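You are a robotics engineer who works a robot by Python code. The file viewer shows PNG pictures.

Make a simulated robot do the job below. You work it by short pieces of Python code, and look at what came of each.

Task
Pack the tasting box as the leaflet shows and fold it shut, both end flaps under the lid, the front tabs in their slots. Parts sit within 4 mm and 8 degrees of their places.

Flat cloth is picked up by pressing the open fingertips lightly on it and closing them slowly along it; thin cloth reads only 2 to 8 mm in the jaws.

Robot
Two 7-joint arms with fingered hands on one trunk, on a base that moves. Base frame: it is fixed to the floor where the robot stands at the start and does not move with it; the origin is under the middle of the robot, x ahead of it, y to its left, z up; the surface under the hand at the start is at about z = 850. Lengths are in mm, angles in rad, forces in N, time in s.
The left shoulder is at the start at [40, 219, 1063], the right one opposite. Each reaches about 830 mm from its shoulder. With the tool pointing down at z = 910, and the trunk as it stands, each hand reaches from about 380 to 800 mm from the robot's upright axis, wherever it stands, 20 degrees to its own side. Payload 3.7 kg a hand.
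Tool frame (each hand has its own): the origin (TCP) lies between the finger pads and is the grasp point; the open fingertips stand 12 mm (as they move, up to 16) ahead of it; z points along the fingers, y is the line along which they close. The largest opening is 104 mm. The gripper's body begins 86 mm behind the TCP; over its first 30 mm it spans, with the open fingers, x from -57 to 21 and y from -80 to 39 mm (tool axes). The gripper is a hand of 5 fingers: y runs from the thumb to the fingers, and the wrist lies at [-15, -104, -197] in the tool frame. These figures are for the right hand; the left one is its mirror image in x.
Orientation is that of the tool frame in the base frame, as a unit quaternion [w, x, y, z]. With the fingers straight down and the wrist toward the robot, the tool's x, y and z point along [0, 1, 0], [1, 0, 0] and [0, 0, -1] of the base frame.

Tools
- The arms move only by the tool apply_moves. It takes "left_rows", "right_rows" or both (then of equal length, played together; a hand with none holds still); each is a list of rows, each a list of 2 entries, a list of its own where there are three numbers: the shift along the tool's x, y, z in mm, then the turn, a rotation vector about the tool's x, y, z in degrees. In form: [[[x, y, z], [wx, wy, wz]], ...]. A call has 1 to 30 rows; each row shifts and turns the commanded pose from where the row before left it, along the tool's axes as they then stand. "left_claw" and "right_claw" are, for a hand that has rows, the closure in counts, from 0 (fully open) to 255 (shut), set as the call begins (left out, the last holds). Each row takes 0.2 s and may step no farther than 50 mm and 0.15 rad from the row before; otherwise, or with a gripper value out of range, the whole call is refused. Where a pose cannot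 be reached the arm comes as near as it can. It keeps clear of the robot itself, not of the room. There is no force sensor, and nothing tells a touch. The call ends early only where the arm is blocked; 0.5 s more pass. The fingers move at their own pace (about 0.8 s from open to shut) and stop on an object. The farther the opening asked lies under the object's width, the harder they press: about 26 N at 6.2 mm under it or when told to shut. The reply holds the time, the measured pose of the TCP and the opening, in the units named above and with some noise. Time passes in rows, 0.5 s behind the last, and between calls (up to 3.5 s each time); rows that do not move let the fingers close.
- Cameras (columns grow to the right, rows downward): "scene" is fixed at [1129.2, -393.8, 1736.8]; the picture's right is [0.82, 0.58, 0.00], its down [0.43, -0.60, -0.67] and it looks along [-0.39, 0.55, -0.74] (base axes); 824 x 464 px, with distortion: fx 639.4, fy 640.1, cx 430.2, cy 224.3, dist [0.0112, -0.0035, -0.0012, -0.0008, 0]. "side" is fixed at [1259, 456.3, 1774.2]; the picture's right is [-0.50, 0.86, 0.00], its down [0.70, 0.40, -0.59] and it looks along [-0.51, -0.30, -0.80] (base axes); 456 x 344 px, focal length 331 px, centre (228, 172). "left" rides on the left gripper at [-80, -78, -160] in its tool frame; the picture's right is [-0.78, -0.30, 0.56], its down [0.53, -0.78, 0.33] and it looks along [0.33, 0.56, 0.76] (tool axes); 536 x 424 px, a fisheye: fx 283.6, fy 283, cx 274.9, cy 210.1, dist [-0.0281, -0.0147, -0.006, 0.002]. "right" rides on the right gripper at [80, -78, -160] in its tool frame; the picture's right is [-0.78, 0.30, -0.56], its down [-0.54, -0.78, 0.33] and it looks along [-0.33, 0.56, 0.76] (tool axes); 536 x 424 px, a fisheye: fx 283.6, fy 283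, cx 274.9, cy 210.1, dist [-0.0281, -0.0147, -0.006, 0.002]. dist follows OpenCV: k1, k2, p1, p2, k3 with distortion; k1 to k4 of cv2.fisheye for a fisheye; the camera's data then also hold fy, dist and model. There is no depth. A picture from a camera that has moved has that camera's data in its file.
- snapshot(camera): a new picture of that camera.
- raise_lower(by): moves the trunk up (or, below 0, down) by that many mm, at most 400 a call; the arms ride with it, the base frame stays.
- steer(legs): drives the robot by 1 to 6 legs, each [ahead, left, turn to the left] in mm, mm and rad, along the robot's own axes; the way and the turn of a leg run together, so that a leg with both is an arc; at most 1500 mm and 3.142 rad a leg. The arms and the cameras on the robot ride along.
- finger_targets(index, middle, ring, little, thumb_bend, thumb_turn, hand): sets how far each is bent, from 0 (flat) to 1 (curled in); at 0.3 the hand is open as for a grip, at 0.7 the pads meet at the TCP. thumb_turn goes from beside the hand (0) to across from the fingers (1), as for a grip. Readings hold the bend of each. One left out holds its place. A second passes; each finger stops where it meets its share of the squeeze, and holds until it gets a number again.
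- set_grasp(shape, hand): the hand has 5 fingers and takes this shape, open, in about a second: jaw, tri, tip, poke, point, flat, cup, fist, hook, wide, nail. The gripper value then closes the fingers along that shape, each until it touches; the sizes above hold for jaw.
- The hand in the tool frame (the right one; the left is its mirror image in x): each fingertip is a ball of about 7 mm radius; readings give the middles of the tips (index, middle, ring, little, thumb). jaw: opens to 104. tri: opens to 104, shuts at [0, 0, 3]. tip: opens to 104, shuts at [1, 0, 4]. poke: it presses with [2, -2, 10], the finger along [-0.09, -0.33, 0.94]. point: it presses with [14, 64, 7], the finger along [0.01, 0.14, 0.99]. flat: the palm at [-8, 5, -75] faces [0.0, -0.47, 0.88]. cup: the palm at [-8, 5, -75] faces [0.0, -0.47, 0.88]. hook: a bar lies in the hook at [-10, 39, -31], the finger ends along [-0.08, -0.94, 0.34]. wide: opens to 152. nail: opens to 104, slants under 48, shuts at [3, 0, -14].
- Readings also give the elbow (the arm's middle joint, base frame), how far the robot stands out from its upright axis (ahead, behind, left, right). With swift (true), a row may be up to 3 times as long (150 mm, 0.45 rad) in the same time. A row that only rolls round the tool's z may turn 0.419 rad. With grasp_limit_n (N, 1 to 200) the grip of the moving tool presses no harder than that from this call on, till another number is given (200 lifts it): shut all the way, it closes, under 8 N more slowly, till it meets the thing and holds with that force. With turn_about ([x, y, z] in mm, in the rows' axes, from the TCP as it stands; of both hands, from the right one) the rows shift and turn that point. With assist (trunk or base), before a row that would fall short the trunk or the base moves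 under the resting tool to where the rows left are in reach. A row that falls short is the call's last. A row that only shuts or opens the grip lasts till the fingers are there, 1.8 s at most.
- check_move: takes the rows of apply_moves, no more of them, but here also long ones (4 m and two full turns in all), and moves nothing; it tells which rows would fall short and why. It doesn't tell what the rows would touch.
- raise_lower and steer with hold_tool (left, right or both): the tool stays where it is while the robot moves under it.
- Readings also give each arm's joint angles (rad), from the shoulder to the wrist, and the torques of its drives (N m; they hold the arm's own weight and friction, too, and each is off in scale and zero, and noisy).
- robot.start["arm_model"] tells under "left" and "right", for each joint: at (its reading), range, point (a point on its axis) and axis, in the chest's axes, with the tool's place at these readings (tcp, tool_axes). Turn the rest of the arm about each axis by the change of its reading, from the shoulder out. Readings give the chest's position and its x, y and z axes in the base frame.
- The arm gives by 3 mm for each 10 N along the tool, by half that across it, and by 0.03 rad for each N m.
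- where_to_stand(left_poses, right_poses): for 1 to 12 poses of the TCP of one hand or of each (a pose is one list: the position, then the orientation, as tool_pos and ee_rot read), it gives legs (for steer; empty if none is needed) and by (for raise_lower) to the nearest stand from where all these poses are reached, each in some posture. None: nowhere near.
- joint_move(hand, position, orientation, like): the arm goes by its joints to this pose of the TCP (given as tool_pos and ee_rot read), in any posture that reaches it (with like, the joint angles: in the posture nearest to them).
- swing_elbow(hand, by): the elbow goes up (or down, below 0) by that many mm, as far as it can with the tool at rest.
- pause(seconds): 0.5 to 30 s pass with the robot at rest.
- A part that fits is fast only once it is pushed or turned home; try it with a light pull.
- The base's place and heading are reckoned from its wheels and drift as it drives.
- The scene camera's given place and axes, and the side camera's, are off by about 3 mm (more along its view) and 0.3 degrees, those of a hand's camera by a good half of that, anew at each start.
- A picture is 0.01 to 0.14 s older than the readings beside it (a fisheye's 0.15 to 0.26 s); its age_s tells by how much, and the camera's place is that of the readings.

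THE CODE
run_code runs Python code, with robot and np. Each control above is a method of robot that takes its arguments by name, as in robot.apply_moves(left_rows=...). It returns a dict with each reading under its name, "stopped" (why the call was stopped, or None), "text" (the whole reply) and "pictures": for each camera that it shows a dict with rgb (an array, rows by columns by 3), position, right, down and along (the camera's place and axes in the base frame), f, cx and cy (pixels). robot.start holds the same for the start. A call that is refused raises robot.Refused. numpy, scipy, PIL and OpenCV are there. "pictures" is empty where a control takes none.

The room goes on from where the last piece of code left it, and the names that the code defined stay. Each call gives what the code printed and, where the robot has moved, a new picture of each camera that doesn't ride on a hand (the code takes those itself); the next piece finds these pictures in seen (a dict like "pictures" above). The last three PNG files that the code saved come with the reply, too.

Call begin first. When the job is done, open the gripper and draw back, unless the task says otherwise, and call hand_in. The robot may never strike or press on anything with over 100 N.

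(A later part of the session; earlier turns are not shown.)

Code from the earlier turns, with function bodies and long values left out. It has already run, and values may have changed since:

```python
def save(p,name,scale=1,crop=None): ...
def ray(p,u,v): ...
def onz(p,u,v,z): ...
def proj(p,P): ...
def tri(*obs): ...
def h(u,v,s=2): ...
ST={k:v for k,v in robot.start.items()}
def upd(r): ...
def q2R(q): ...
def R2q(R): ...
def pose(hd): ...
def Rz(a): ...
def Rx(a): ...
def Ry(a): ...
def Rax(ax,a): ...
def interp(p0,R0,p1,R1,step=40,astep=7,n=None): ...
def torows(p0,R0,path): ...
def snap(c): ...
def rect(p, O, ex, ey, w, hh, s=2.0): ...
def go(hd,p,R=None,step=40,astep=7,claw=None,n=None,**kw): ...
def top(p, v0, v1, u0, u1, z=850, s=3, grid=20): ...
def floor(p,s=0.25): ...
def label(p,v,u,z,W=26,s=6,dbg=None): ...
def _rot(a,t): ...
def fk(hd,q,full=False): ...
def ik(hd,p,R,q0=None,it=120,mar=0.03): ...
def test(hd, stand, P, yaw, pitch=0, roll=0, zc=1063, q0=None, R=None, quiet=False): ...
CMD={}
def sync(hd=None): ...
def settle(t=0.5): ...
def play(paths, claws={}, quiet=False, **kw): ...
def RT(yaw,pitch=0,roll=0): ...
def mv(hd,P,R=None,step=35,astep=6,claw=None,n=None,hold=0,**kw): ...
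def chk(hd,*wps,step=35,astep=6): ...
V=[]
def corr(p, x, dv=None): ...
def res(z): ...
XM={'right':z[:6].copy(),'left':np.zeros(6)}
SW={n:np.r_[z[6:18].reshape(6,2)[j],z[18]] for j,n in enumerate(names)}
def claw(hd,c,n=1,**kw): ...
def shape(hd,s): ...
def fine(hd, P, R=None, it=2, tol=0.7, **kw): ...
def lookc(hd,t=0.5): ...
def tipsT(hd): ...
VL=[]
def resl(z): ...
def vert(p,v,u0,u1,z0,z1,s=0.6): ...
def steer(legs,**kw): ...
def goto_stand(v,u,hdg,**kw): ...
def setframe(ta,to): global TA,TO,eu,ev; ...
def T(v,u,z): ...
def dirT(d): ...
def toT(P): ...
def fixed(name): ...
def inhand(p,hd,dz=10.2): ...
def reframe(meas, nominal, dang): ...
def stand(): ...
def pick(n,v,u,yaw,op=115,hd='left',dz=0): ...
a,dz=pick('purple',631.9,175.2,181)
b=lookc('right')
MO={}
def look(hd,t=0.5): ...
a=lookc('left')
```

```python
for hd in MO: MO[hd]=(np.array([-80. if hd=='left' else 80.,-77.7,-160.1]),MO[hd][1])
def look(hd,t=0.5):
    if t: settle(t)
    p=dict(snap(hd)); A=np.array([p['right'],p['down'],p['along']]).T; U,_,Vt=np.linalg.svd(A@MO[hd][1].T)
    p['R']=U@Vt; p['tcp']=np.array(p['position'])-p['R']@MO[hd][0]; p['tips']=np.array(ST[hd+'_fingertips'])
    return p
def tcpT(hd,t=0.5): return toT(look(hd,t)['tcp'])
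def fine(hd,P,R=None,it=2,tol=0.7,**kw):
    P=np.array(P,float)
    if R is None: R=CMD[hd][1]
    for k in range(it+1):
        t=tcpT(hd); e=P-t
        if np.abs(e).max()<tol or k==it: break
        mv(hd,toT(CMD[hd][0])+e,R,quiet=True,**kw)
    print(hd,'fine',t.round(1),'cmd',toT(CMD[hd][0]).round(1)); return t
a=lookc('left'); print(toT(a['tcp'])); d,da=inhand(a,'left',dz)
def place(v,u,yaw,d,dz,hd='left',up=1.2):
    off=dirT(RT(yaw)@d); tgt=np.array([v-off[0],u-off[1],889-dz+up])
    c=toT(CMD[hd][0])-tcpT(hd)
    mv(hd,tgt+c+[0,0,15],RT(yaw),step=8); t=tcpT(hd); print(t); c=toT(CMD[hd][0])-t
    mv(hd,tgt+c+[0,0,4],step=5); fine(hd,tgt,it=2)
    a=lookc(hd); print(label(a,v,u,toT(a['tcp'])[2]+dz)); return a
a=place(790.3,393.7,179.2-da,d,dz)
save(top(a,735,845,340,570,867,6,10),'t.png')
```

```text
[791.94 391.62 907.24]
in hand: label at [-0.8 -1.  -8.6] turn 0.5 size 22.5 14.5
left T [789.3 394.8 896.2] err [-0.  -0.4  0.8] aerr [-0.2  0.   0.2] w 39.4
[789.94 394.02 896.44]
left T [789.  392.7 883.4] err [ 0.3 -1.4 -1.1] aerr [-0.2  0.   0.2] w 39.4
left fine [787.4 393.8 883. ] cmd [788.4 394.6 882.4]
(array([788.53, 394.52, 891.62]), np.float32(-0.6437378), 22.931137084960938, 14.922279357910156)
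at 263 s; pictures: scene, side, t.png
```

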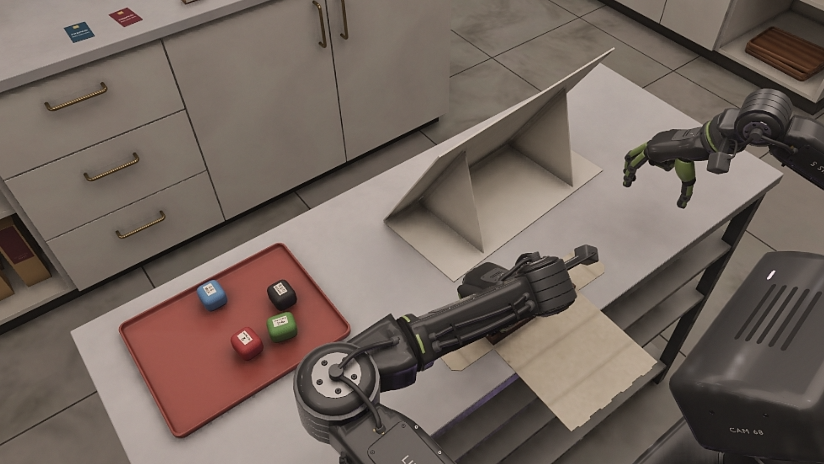

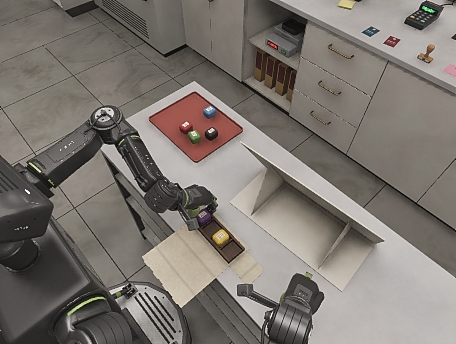

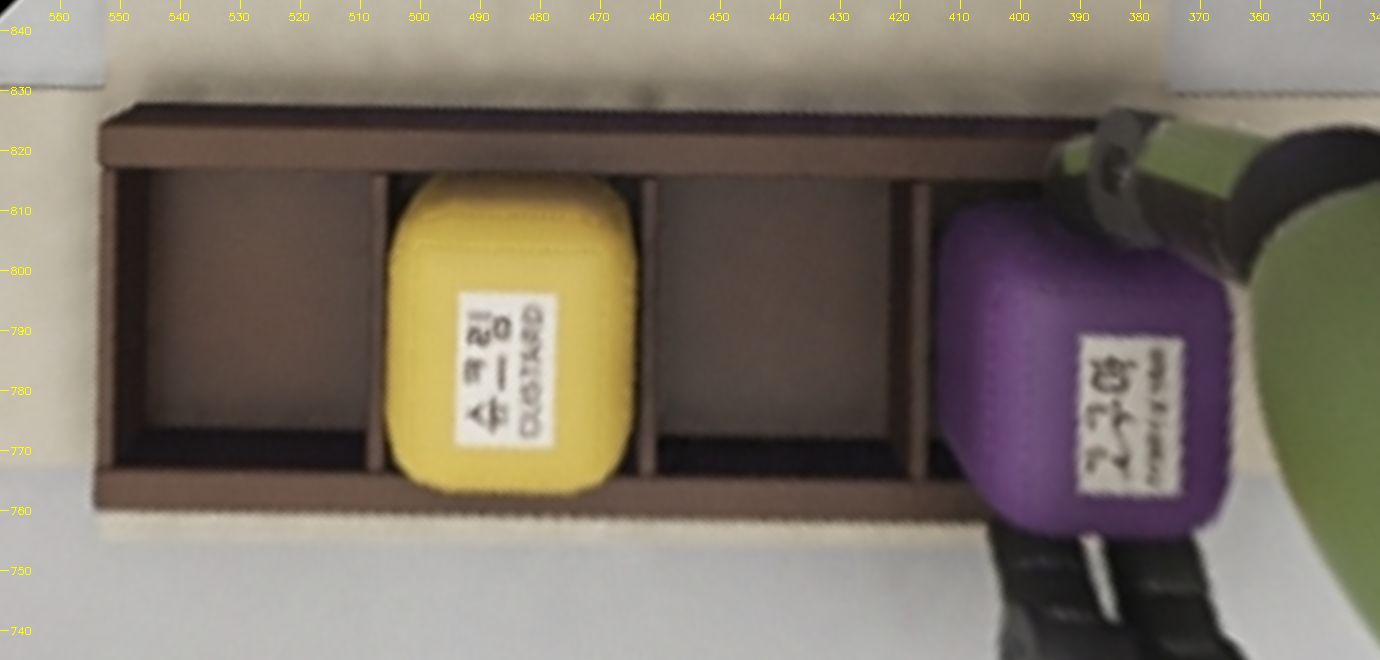

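```python
c=toT(CMD['left'][0]); mv('left',c+[1.3,0,-1.0],n=1); print(tcpT('left'))
claw('left',115); settle()
c=toT(CMD['left'][0]); mv('left',c+[0,0,32],step=8); mv('left',(793,340,950),RT(180),step=25)
a=lookc('left'); print(label(a,792.7,484,889),label(a,790,394,889)); save(top(a,735,845,340,570,867,6,10),'t.png')
mv('left',(640,60,960),RT(186),step=30)
a=lookc('left'); save(a,'l.png',2)
for n in('green','red'): print(n,label(a,SW[n][0]-1,SW[n][1]-4,887.5))
```

```text
left T [788.  394.9 881.3] err [-1.7  0.3 -0.1] aerr [-0.2  0.   0.2] w 39.4
[788.36 393.87 880.28]
left T [789.1 394.1 913.1] err [-0.6 -0.5 -0.3] aerr [-0.2  0.   0.2] w 56.4
left T [793.8 337.9 948.5] err [ 0.8 -2.1 -1.5] aerr [-0.3 -0.  -0.1] w 56.4
(array([796.88, 483.19, 889.  ]), np.float32(-1.6365738), 22.70978037516276, 14.774922688802084) (array([792.96, 394.07, 889.  ]), np.float32(-0.868042), 22.84838612874349, 14.826580047607422)
left T [638.8  57.9 958.1] err [-1.2 -2.1 -1.9] aerr [-0.3  0.2  0.1] w 56.4
green (array([599.66, 114.66, 887.5 ]), np.float32(74.90842), 23.007726033528645, 15.059439341227213)
red (array([593.1 ,  55.95, 887.5 ]), np.float32(6.3401947), 23.15381113688151, 15.055498758951822)
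at 272 s; pictures: scene, side, t.png, l.png
```

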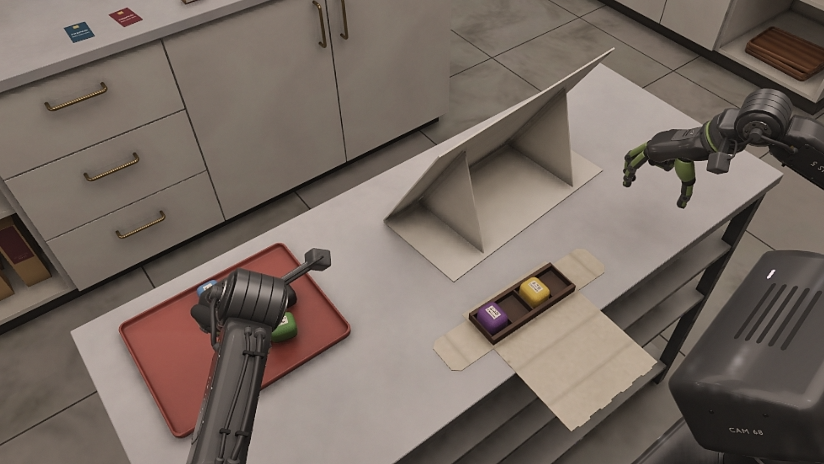

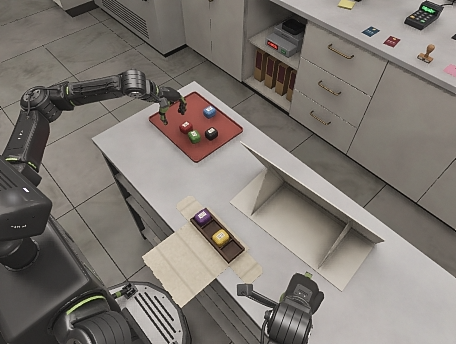

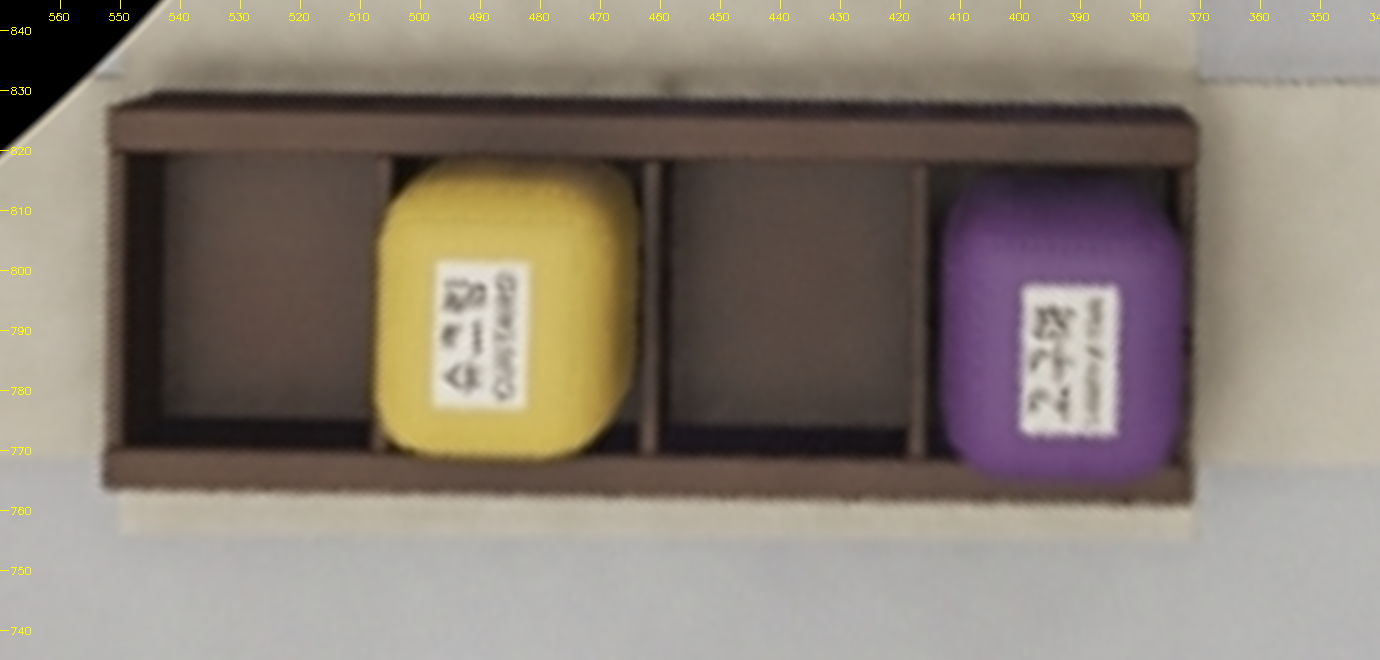

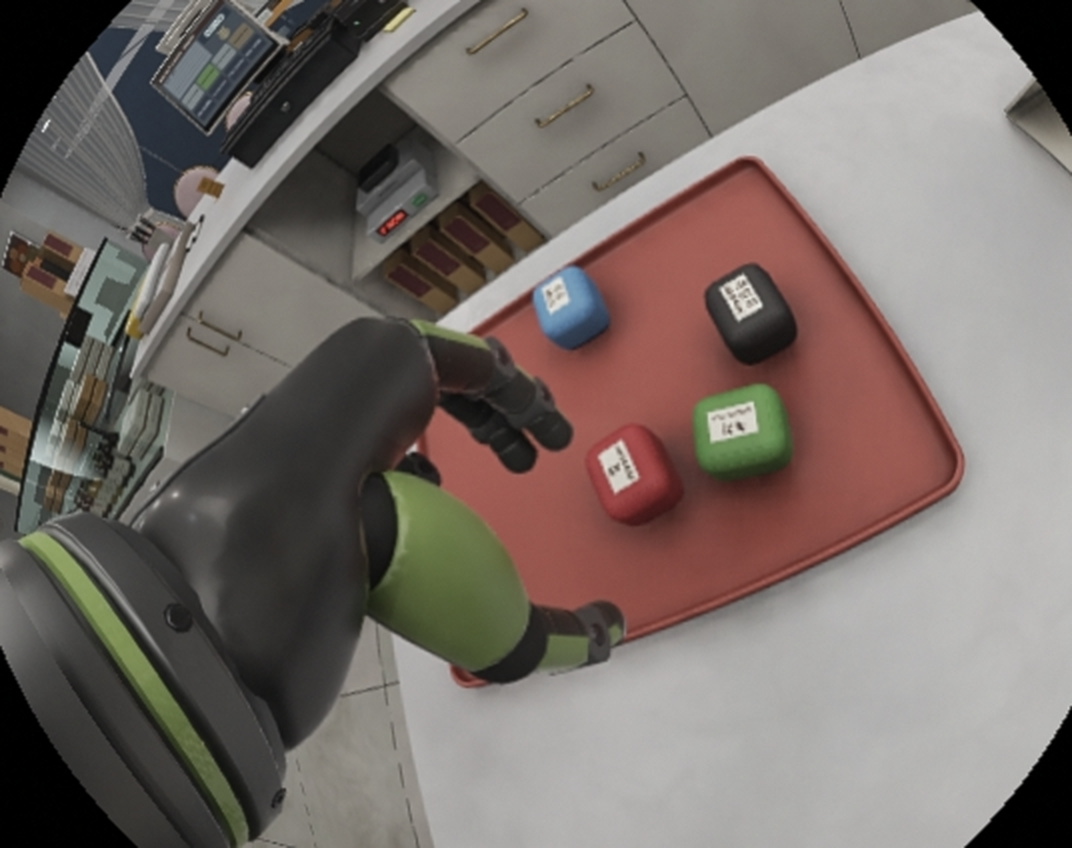

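```python
a,dz=pick('red',593.1,56,186.3)
mv('left',(760,400,960),RT(180),step=30)
chk('left',((792,529,935),RT(179.3)),((792,529,880),RT(179.3)))
mv('left',(792,529,935),RT(179.3),step=25); mv('left',(792,529,908),step=12)
a=lookc('left'); print(toT(a['tcp'])); d,da=inhand(a,'left',dz)
save(top(a,735,845,380,610,867,6,10),'t.png')
```

```text
left T [593.9  55.4 913.1] err [ 0.8 -0.6  1.1] aerr [-0.1  0.3  0.4] w 56.4
seen [594.64  55.35 887.5 ] 6.709839 22.82299041748047 14.8291015625 tcp [593.98  54.62 912.81]
left T [593.3  55.4 893.8] err [-0.4 -1.3  1.6] aerr [-0.1  0.2  0.2] w 56.4
left T [594.9  55.4 875.4] err [-0.2 -1.1 -0.5] aerr [-0.1  0.2  0.2] w 56.4
down [594.92  55.43 875.9 ]
w 38.7 dz 11.11380776271153
in hand: label at [ -0.6  -0.3 -11.1] turn -0.4 size 22.7 14.8
left T [594.5  55.3 901.3] err [-0.5 -1.3  1.4] aerr [-0.1  0.2  0.2] w 38.5
left T [596.   56.9 945. ] err [ 0.9  0.3 -0.9] aerr [-0.1  0.2  0.2] w 38.5
in hand: label at [ -0.6  -0.9 -11.1] turn -0.3 size 22.8 14.8
[[-8.1, 25.8, 3.5], [8.8, 25.9, 4.6], [24.6, -4.5, -65.5], [36.4, -5.3, -70.5], [-0.1, -29.4, 2.4]]
left T [758.7 400.  960.2] err [-1.3  0.   0.2] aerr [-0.3 -0.   0.4] w 38.5
every row is in reach
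left T [790.5 527.4 934. ] err [-1.5 -1.6 -1. ] aerr [-0.5 -0.1  0.3] w 38.3
left T [791.3 528.5 906.7] err [-0.7 -0.5 -1.3] aerr [-0.3  0.1  0.1] w 37.2
[791.33 527.85 906.32]
in hand: label at [  0.1  -0.5 -11.1] turn -1.8 size 22.2 13.9
at 288 s; pictures: scene, side, t.png
```

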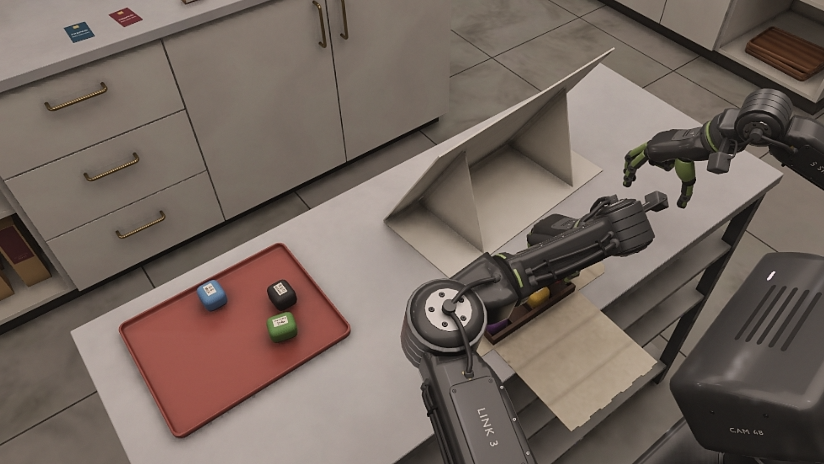

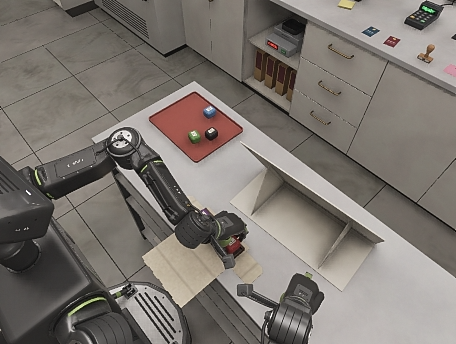

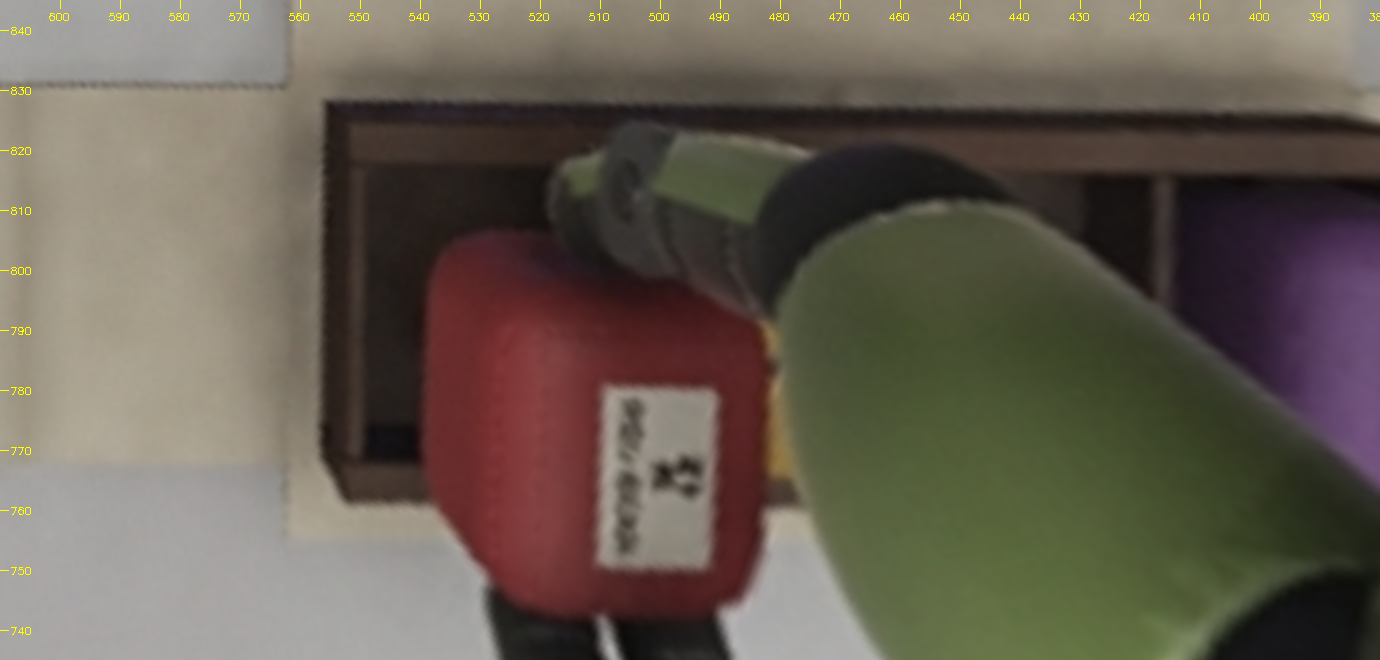

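```python
a=place(792.7,528.3,180.3,d,dz,up=2.2)
save(top(a,735,845,380,610,867,6,10),'t.png')
```

```text
left T [792.7 528.8 895.5] err [-0.3 -0.8 -1.3] aerr [ 0.   0.2 -0.1] w 38.1
[792.56 528.5  894.42]
left T [790.4 529.1 888.3] err [-2.3 -0.5  1.9] aerr [0.1 0.2 0.1] w 38.4
left fine [792.1 528.  878.6] cmd [794.5 529.7 878.8]
(array([791.87, 521.38, 889.75]), np.float32(0.0), 24.833333333333332, 10.333333333333334)
at 294 s; pictures: scene, side, t.png
```

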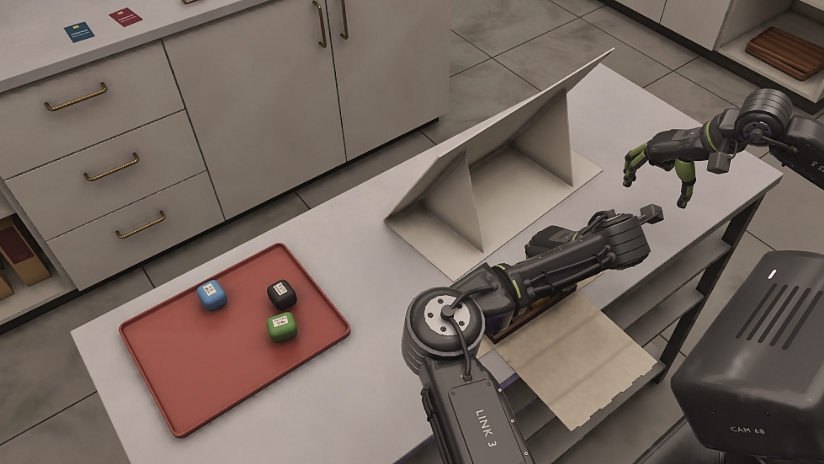

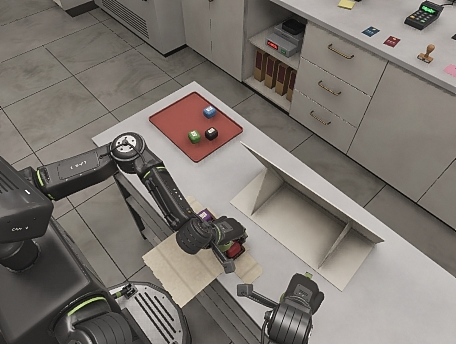

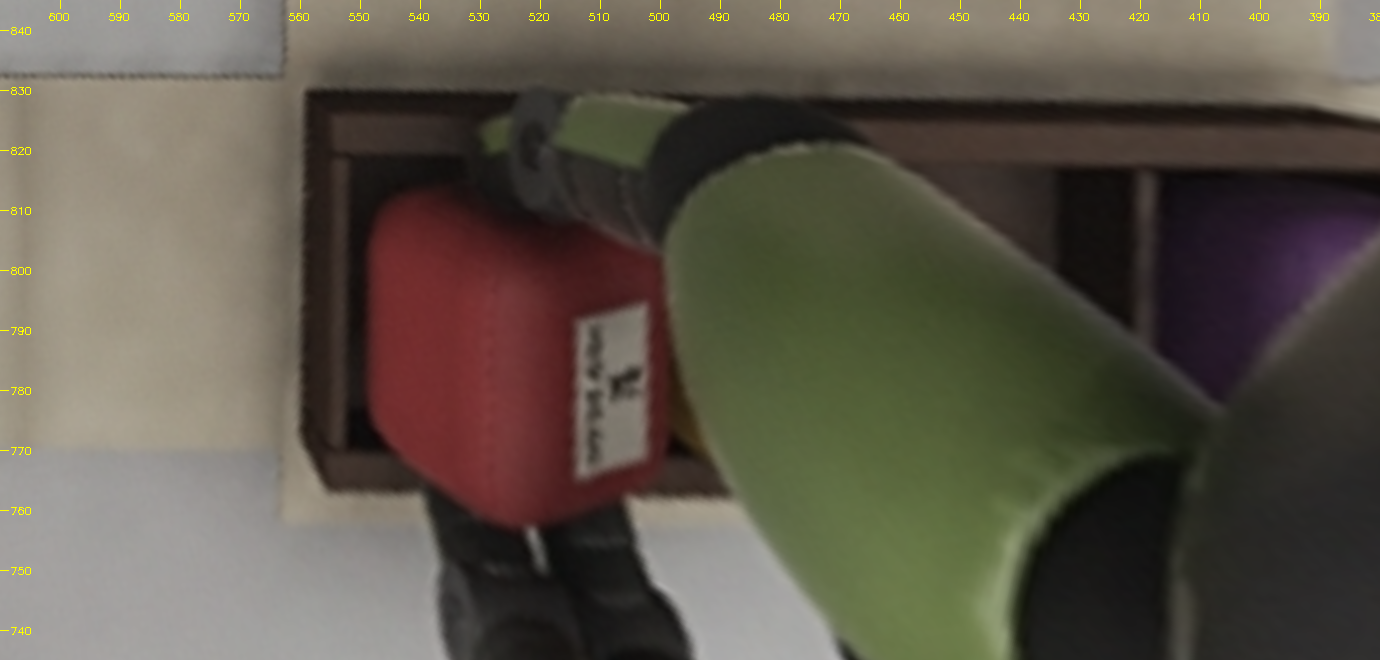

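```python
a=lookc('left'); b=lookc('right')
save(a['rgb'][170:380,200:440],'l.png',4.5); save(b['rgb'][30:220,0:190],'r.png',5); print(ST['left_fingertips'],ST['left_gripper_width'])
```

```text
[[-7.6, 24.6, 4.4], [8.7, 25.8, 3.7], [24.6, -4.5, -65.5], [36.4, -5.3, -70.5], [0.4, -26.7, 3.1]] 38.0
at 295 s; pictures: scene, side, l.png, r.png
```

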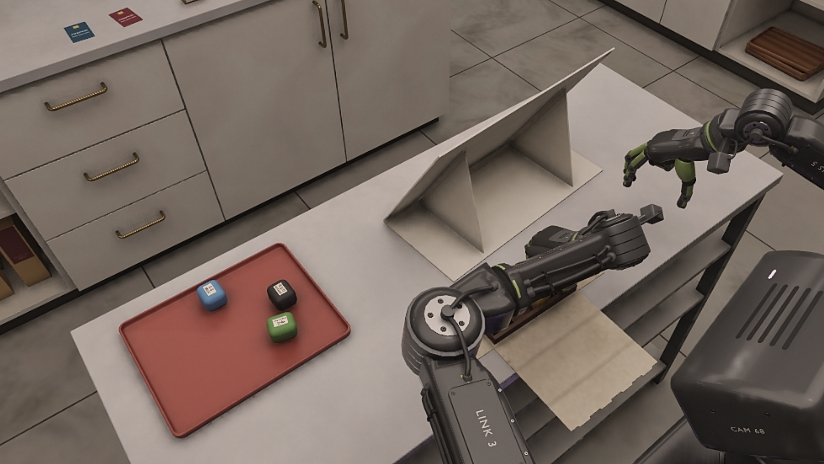

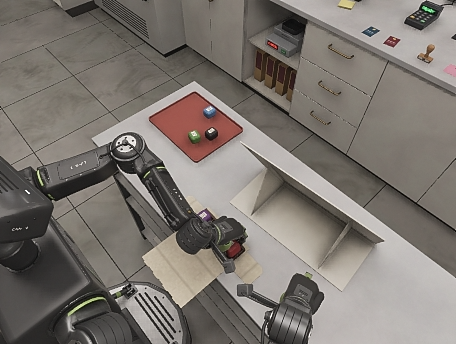

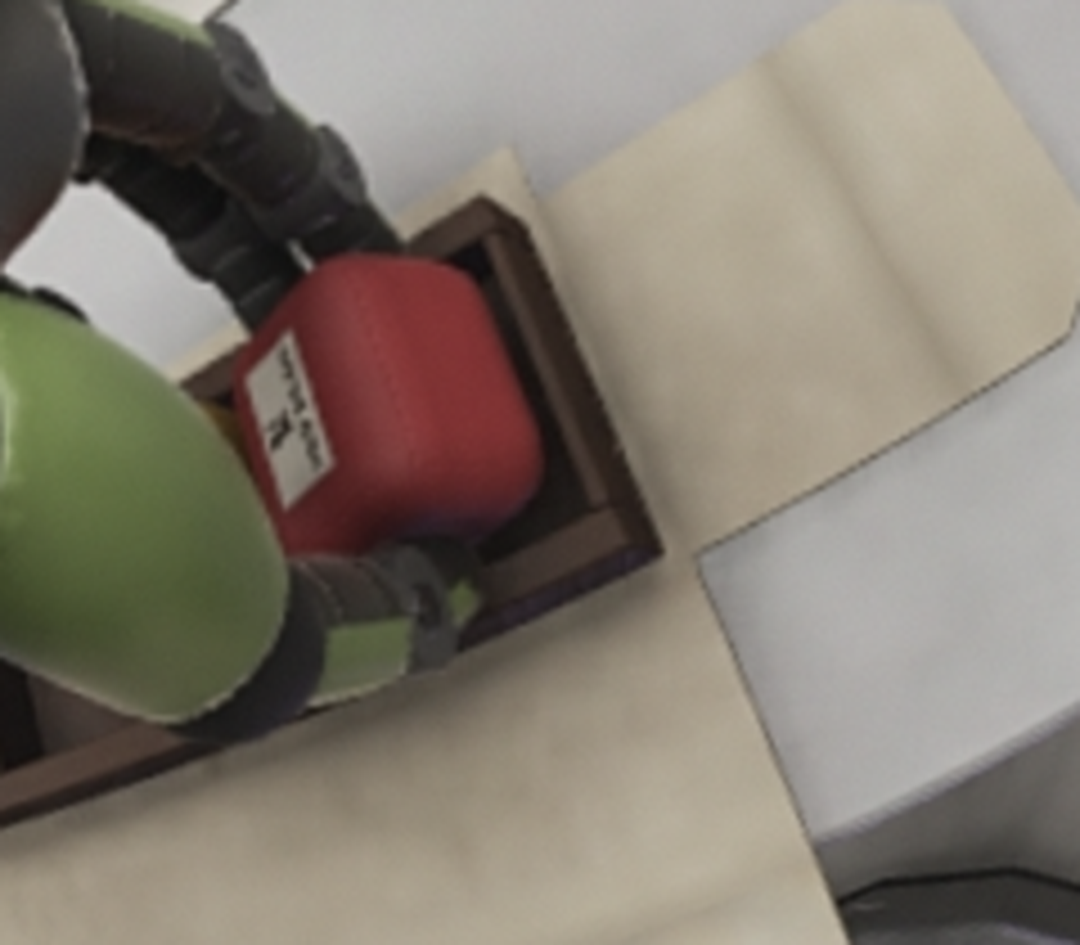

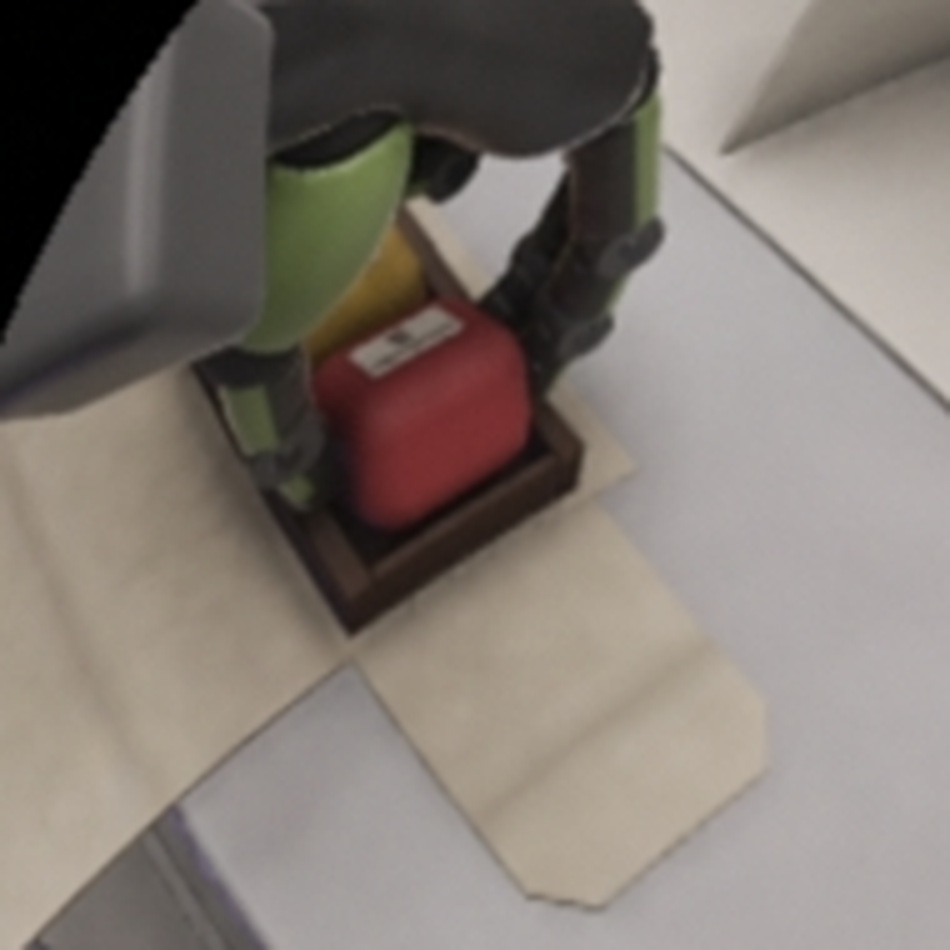

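```python
c=toT(CMD['left'][0]); mv('left',c+[0,0,30],step=6); mv('left',c+[0,0,70],step=20)
mv('left',(740,380,960),RT(180),step=30)
a=lookc('left'); save(top(a,735,845,340,590,867,6,10),'t.png')
mv('left',(600,20,930),RT(180),step=30); mv('left',(600,20,890),step=12); print(tcpT('left'))
mv('left',(600,20,880),step=3); print(tcpT('left'))
a=lookc('left'); save(a['rgb'][170:380,200:440],'l.png',4)
```

```text
left T [792.9 531.  909.7] err [-1.6  1.3  0.9] aerr [ 0.1  0.2 -0.1] w 38.0
left T [792.9 529.8 948.9] err [-1.7  0.1  0.1] aerr [0.  0.2 0.1] w 38.0
left T [737.9 378.1 956.5] err [-2.1 -1.9 -3.5] aerr [-0.3 -0.   0.4] w 38.0
left T [597.7  18.4 933.8] err [-2.3 -1.6  3.8] aerr [-0.1  0.3  0.2] w 38.0
left T [598.3  18.6 888.3] err [-1.7 -1.4 -1.7] aerr [-0.1  0.2  0.2] w 38.4
[597.86  18.14 887.75]
left T [598.5  18.3 881.5] err [-1.5 -1.7  1.5] aerr [-0.1  0.2  0.2] w 38.7
[598.5   17.93 879.77]
at 307 s; pictures: scene, side, t.png, l.png
```

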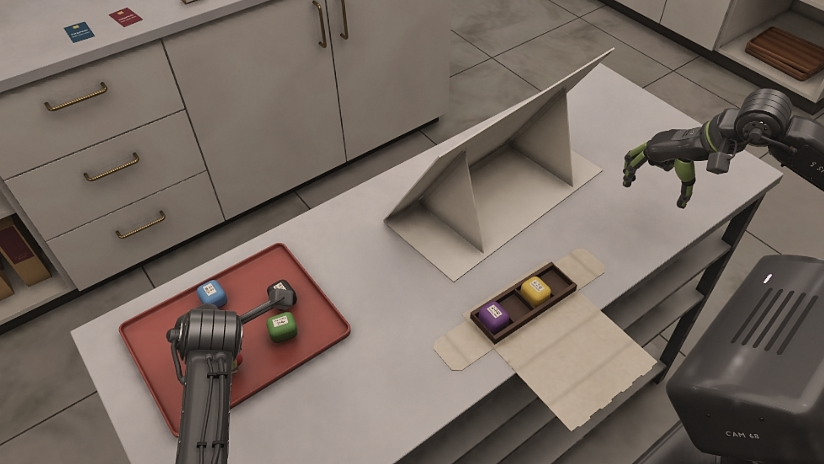

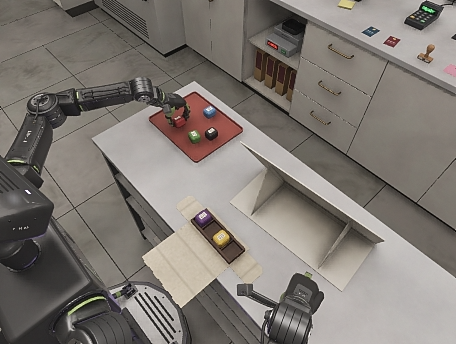

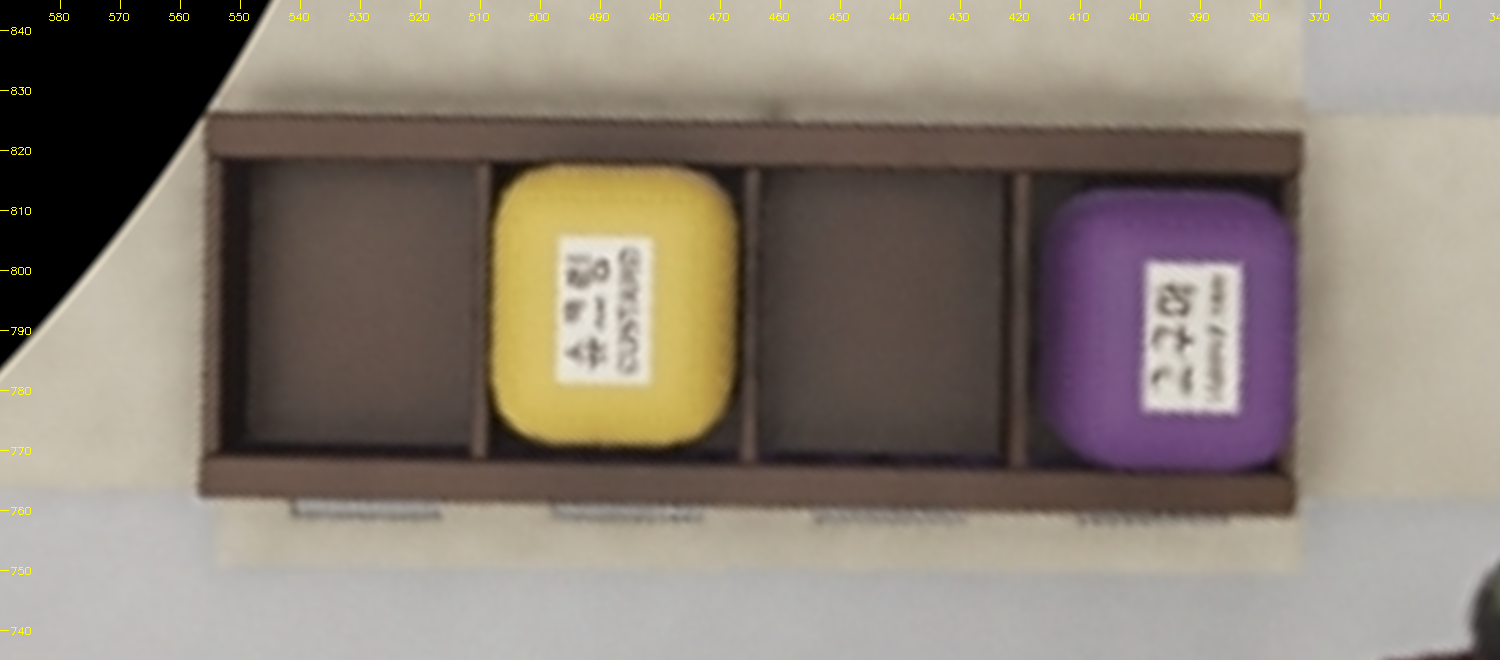

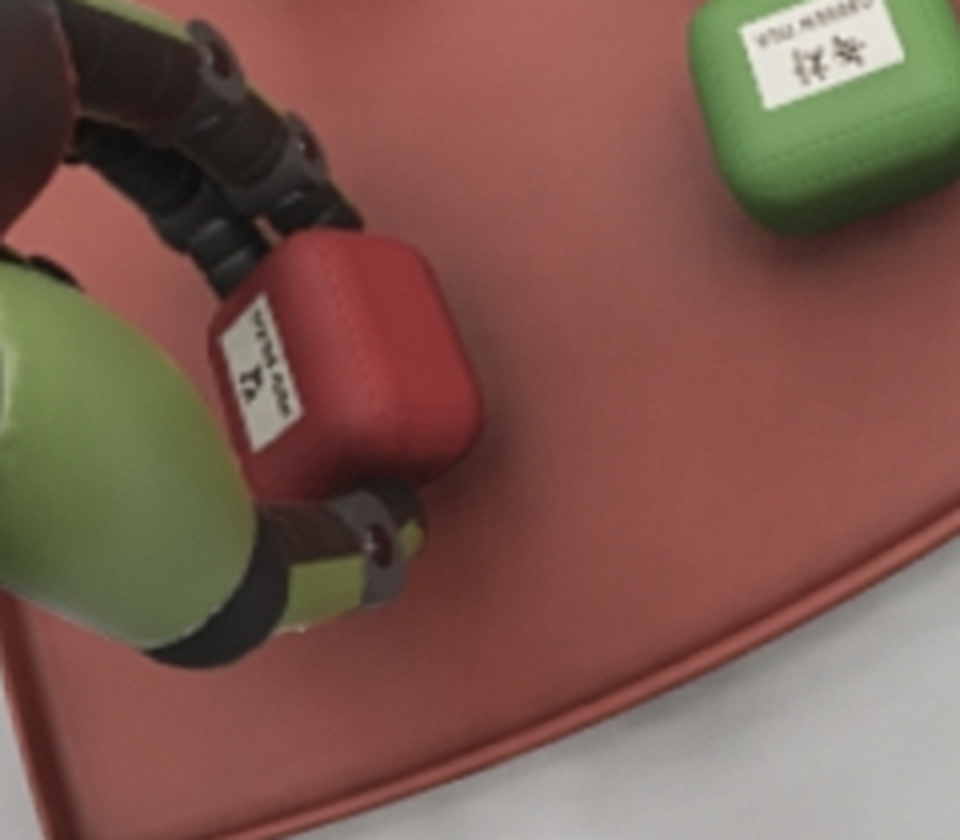

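```python
claw('left',110); settle()
c=toT(CMD['left'][0]); mv('left',c+[0,0,34],step=8)
a=lookc('left'); save(a,'l.png',2); print(label(a,598,18,887.5))
```

```text
left T [598.7  18.1 914.6] err [-1.3 -1.9  0.6] aerr [-0.1  0.2  0.2] w 58.3
(array([600.18,  19.55, 887.5 ]), np.float32(-2.1210938), 22.607955932617188, 14.860181172688803)
at 311 s; pictures: scene, side, l.png
```

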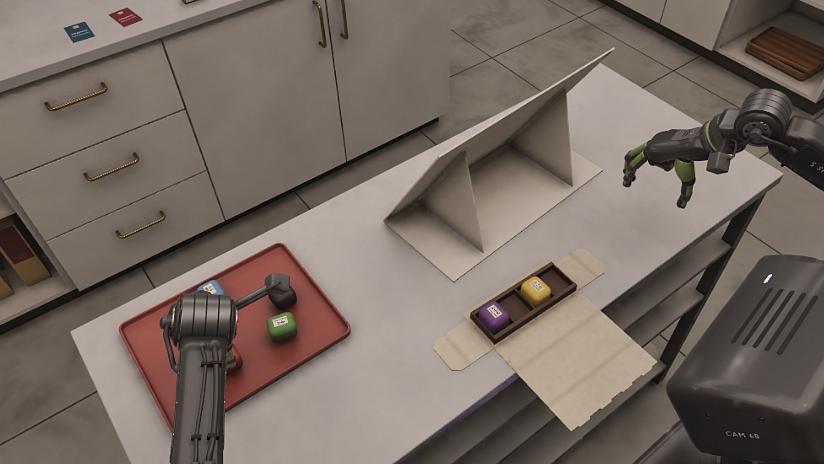

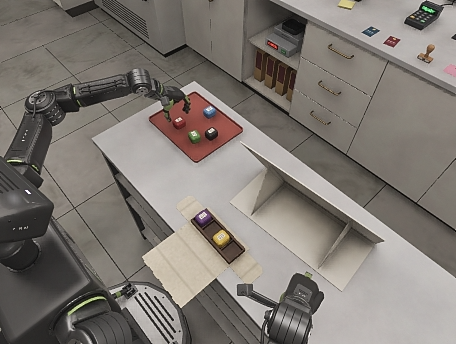

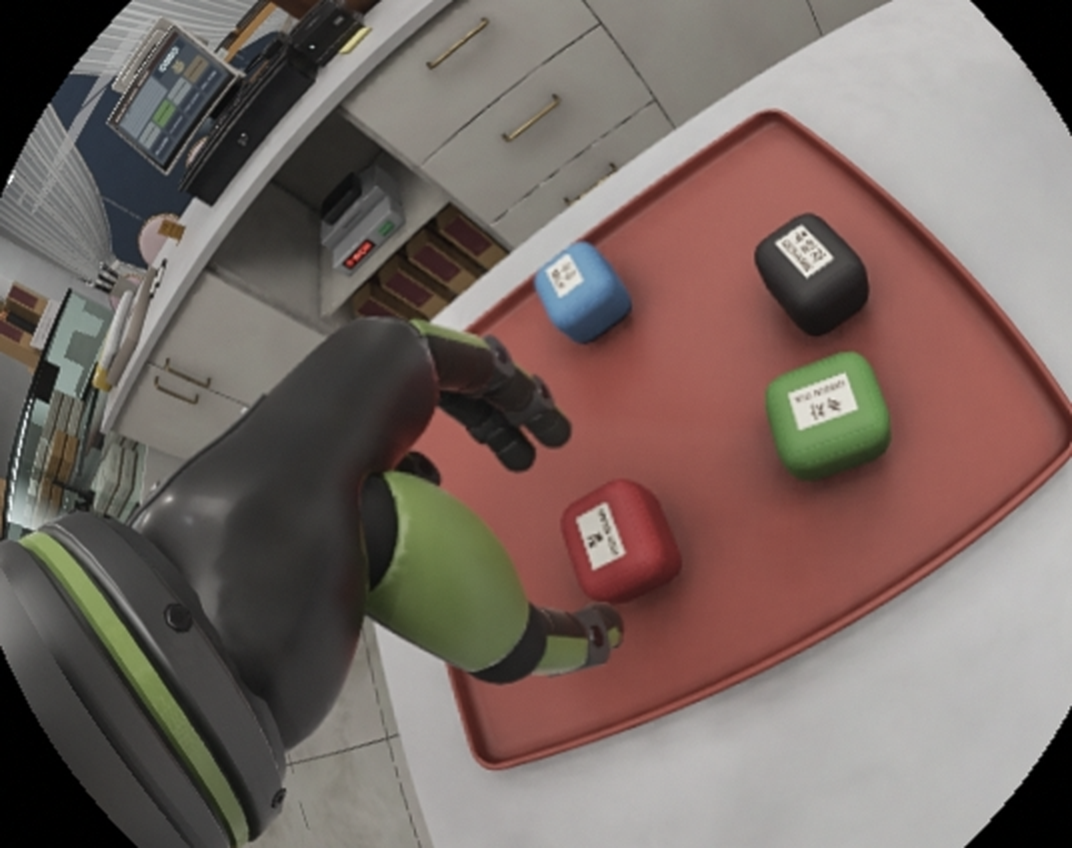

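```python
a,dz=pick('red',600.2,19.5,178)
mv('left',(760,400,960),RT(180),step=30)
mv('left',(793.5,532.5,935),RT(179.2),step=25); a=lookc('left'); d,da=inhand(a,'left',dz)
mv('left',(794,533,889-dz+16),step=8)
a=lookc('left'); b=lookc('right'); t=toT(a['tcp']); print(t); d,da=inhand(a,'left',dz); print(label(a,t[0],t[1],t[2]+dz))
save(top(a,735,845,380,610,867,6,10),'t.png'); save(b['rgb'][30:220,0:190],'r.png',5)
```

```text
left T [599.6  18.7 912.5] err [-0.6 -0.8  0.5] aerr [-0.2  0.   0.2] w 57.0
seen [599.32  19.6  887.5 ] -1.3971786 22.708694458007812 14.694814046223959 tcp [599.23  17.96 911.27]
left T [597.8  19.4 895.5] err [-2.5 -1.7  1.8] aerr [-0.2  0.   0. ] w 56.6
left T [599.4  20.8 875.7] err [-2.4 -0.5 -0.3] aerr [-0.2  0.   0. ] w 56.6
down [599.41  20.91 875.9 ]
w 40.1 dz 12.074455757397232
in hand: label at [  1.   -0.7 -12.1] turn -0.1 size 22.6 14.7
left T [599.8  20.7 902.6] err [-2.  -0.6  2.6] aerr [-0.2  0.   0. ] w 40.1
left T [599.9  18.4 945.9] err [-1.9 -2.9 -0.1] aerr [-0.2  0.   0. ] w 40.1
in hand: label at [  1.   -0.9 -12.1] turn 0.3 size 22.7 14.7
[[-9.4, 25.9, 4.6], [7.4, 26.3, 3.5], [25.4, -5.0, -65.0], [37.1, -6.5, -70.2], [-0.1, -28.4, 3.2]]
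left T [756.4 400.  962.8] err [-3.6 -0.   2.8] aerr [-0.3  0.1 -0.1] w 39.8
left T [793.7 532.7 934.7] err [ 0.2  0.2 -0.3] aerr [-0.2  0.3  0.3] w 39.8
in hand: label at [  1.4  -0.6 -12.1] turn 0.7 size 22.2 14.2
left T [793.9 533.3 892.2] err [-0.1  0.3 -0.7] aerr [-0.   0.3  0.3] w 39.8
[793.67 532.21 891.91]
in hand: label at [  1.4  -0.7 -12.1] turn 0.7 size 22.3 14.5
(array([794.42, 530.88, 903.98]), np.float32(0.0), 22.333333333333332, 14.5)
at 328 s; pictures: scene, side, t.png, r.png
```

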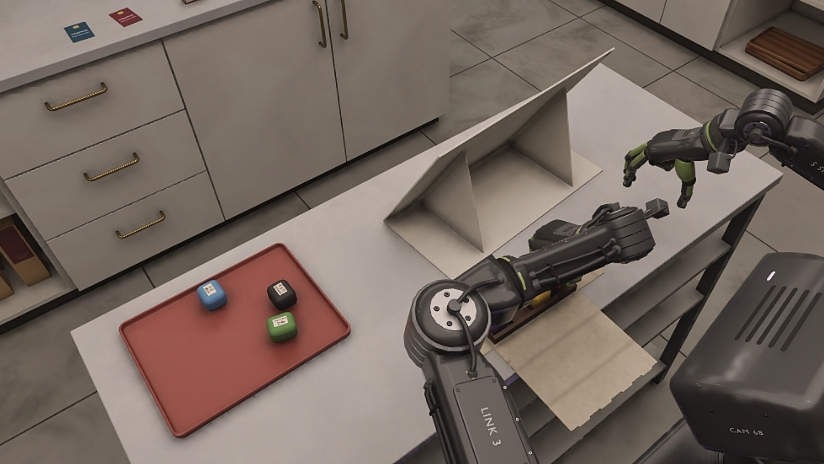

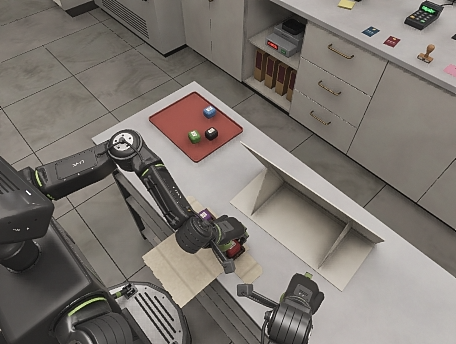

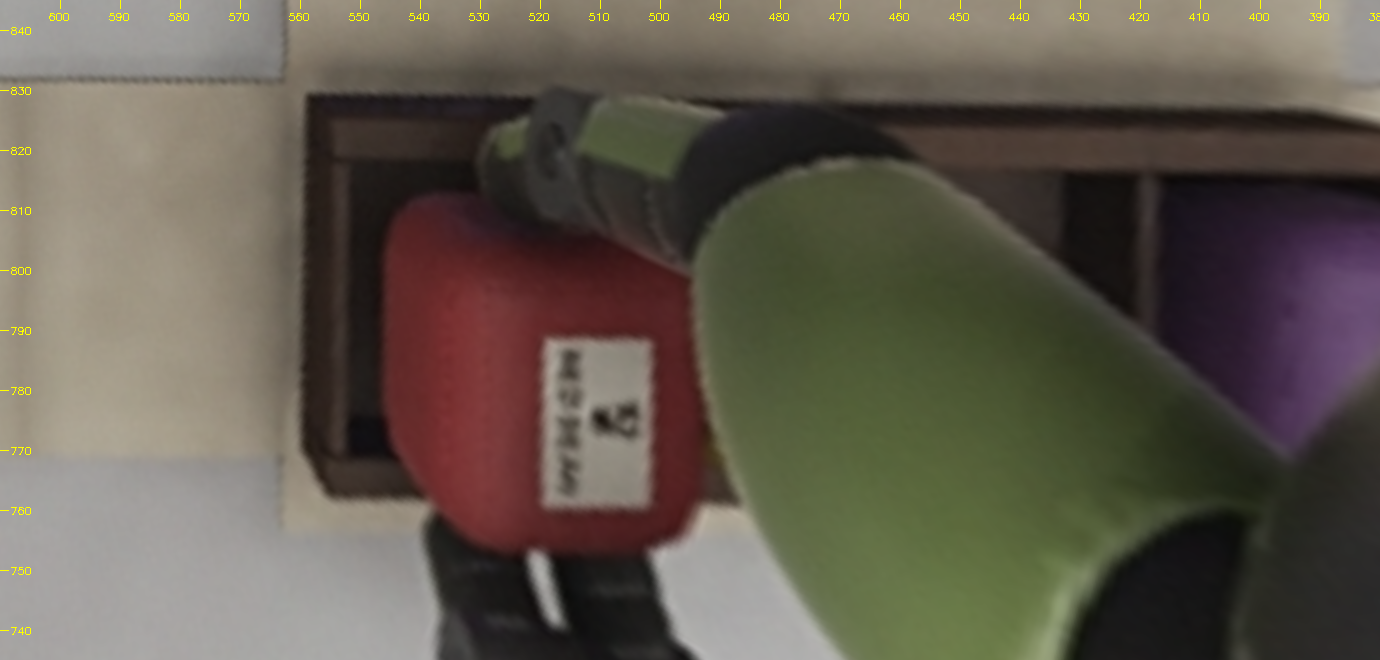

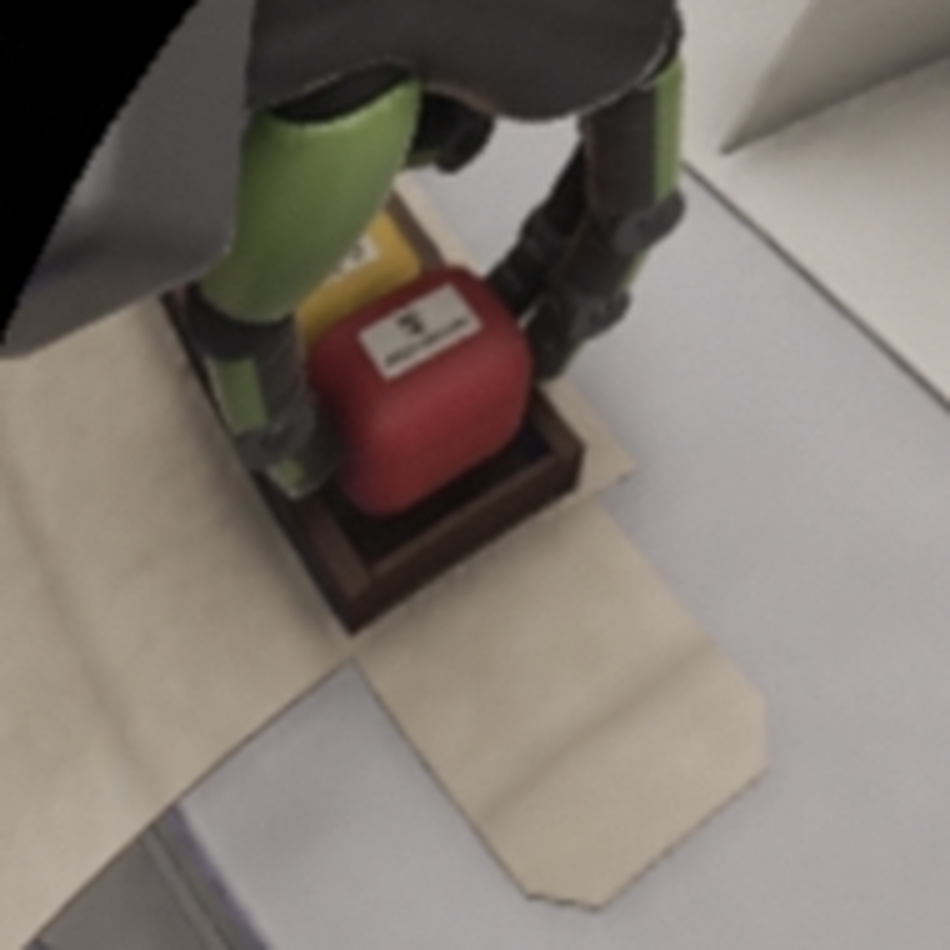

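```python
def descend(hd,dz,zend,shift=(0,0),st=3):
    c=toT(CMD[hd][0])+[shift[0],shift[1],0]; off=c[2]-tcpT(hd)[2]
    while True:
        nz=max(c[2]-st,zend+off); c[2]=nz
        mv(hd,c,n=1,quiet=True); a=lookc(hd); t=toT(a['tcp']); l=label(a,t[0],t[1],t[2]+dz)
        print('cmd z',round(nz,1),'tcp',t.round(1),'label',l[0].round(1),round(float(l[1]),1),round(l[2],1),round(l[3],1))
        if l[3]<13.3 or t[2]+off-nz>2.8: print('caught?'); return a,False
        if nz<=zend+off+1e-6: return a,True
a,ok=descend('left',dz,889-dz+2.3,(-0.3,-0.5))
save(top(a,735,845,380,610,867,6,10),'t.png')
```

```text
cmd z 889.9 tcp [793.1 529.7 889. ] label [793.7 527.7 901.1] -1.4 22.5 14.5
cmd z 886.9 tcp [792.9 531.1 884.9] label [793.6 529.3 897. ] -1.5 22.5 14.6
cmd z 883.9 tcp [792.9 531.9 883.6] label [793.6 530.5 895.7] 0.0 22.5 14.5
cmd z 880.9 tcp [792.4 531.2 879.5] label [793.3 529.9 891.6] 0.0 22.5 14.5
cmd z 880.1 tcp [791.8 531.6 879.8] label [792.7 530.2 891.9] 0.0 22.5 14.5
at 334 s; pictures: scene, side, t.png
```

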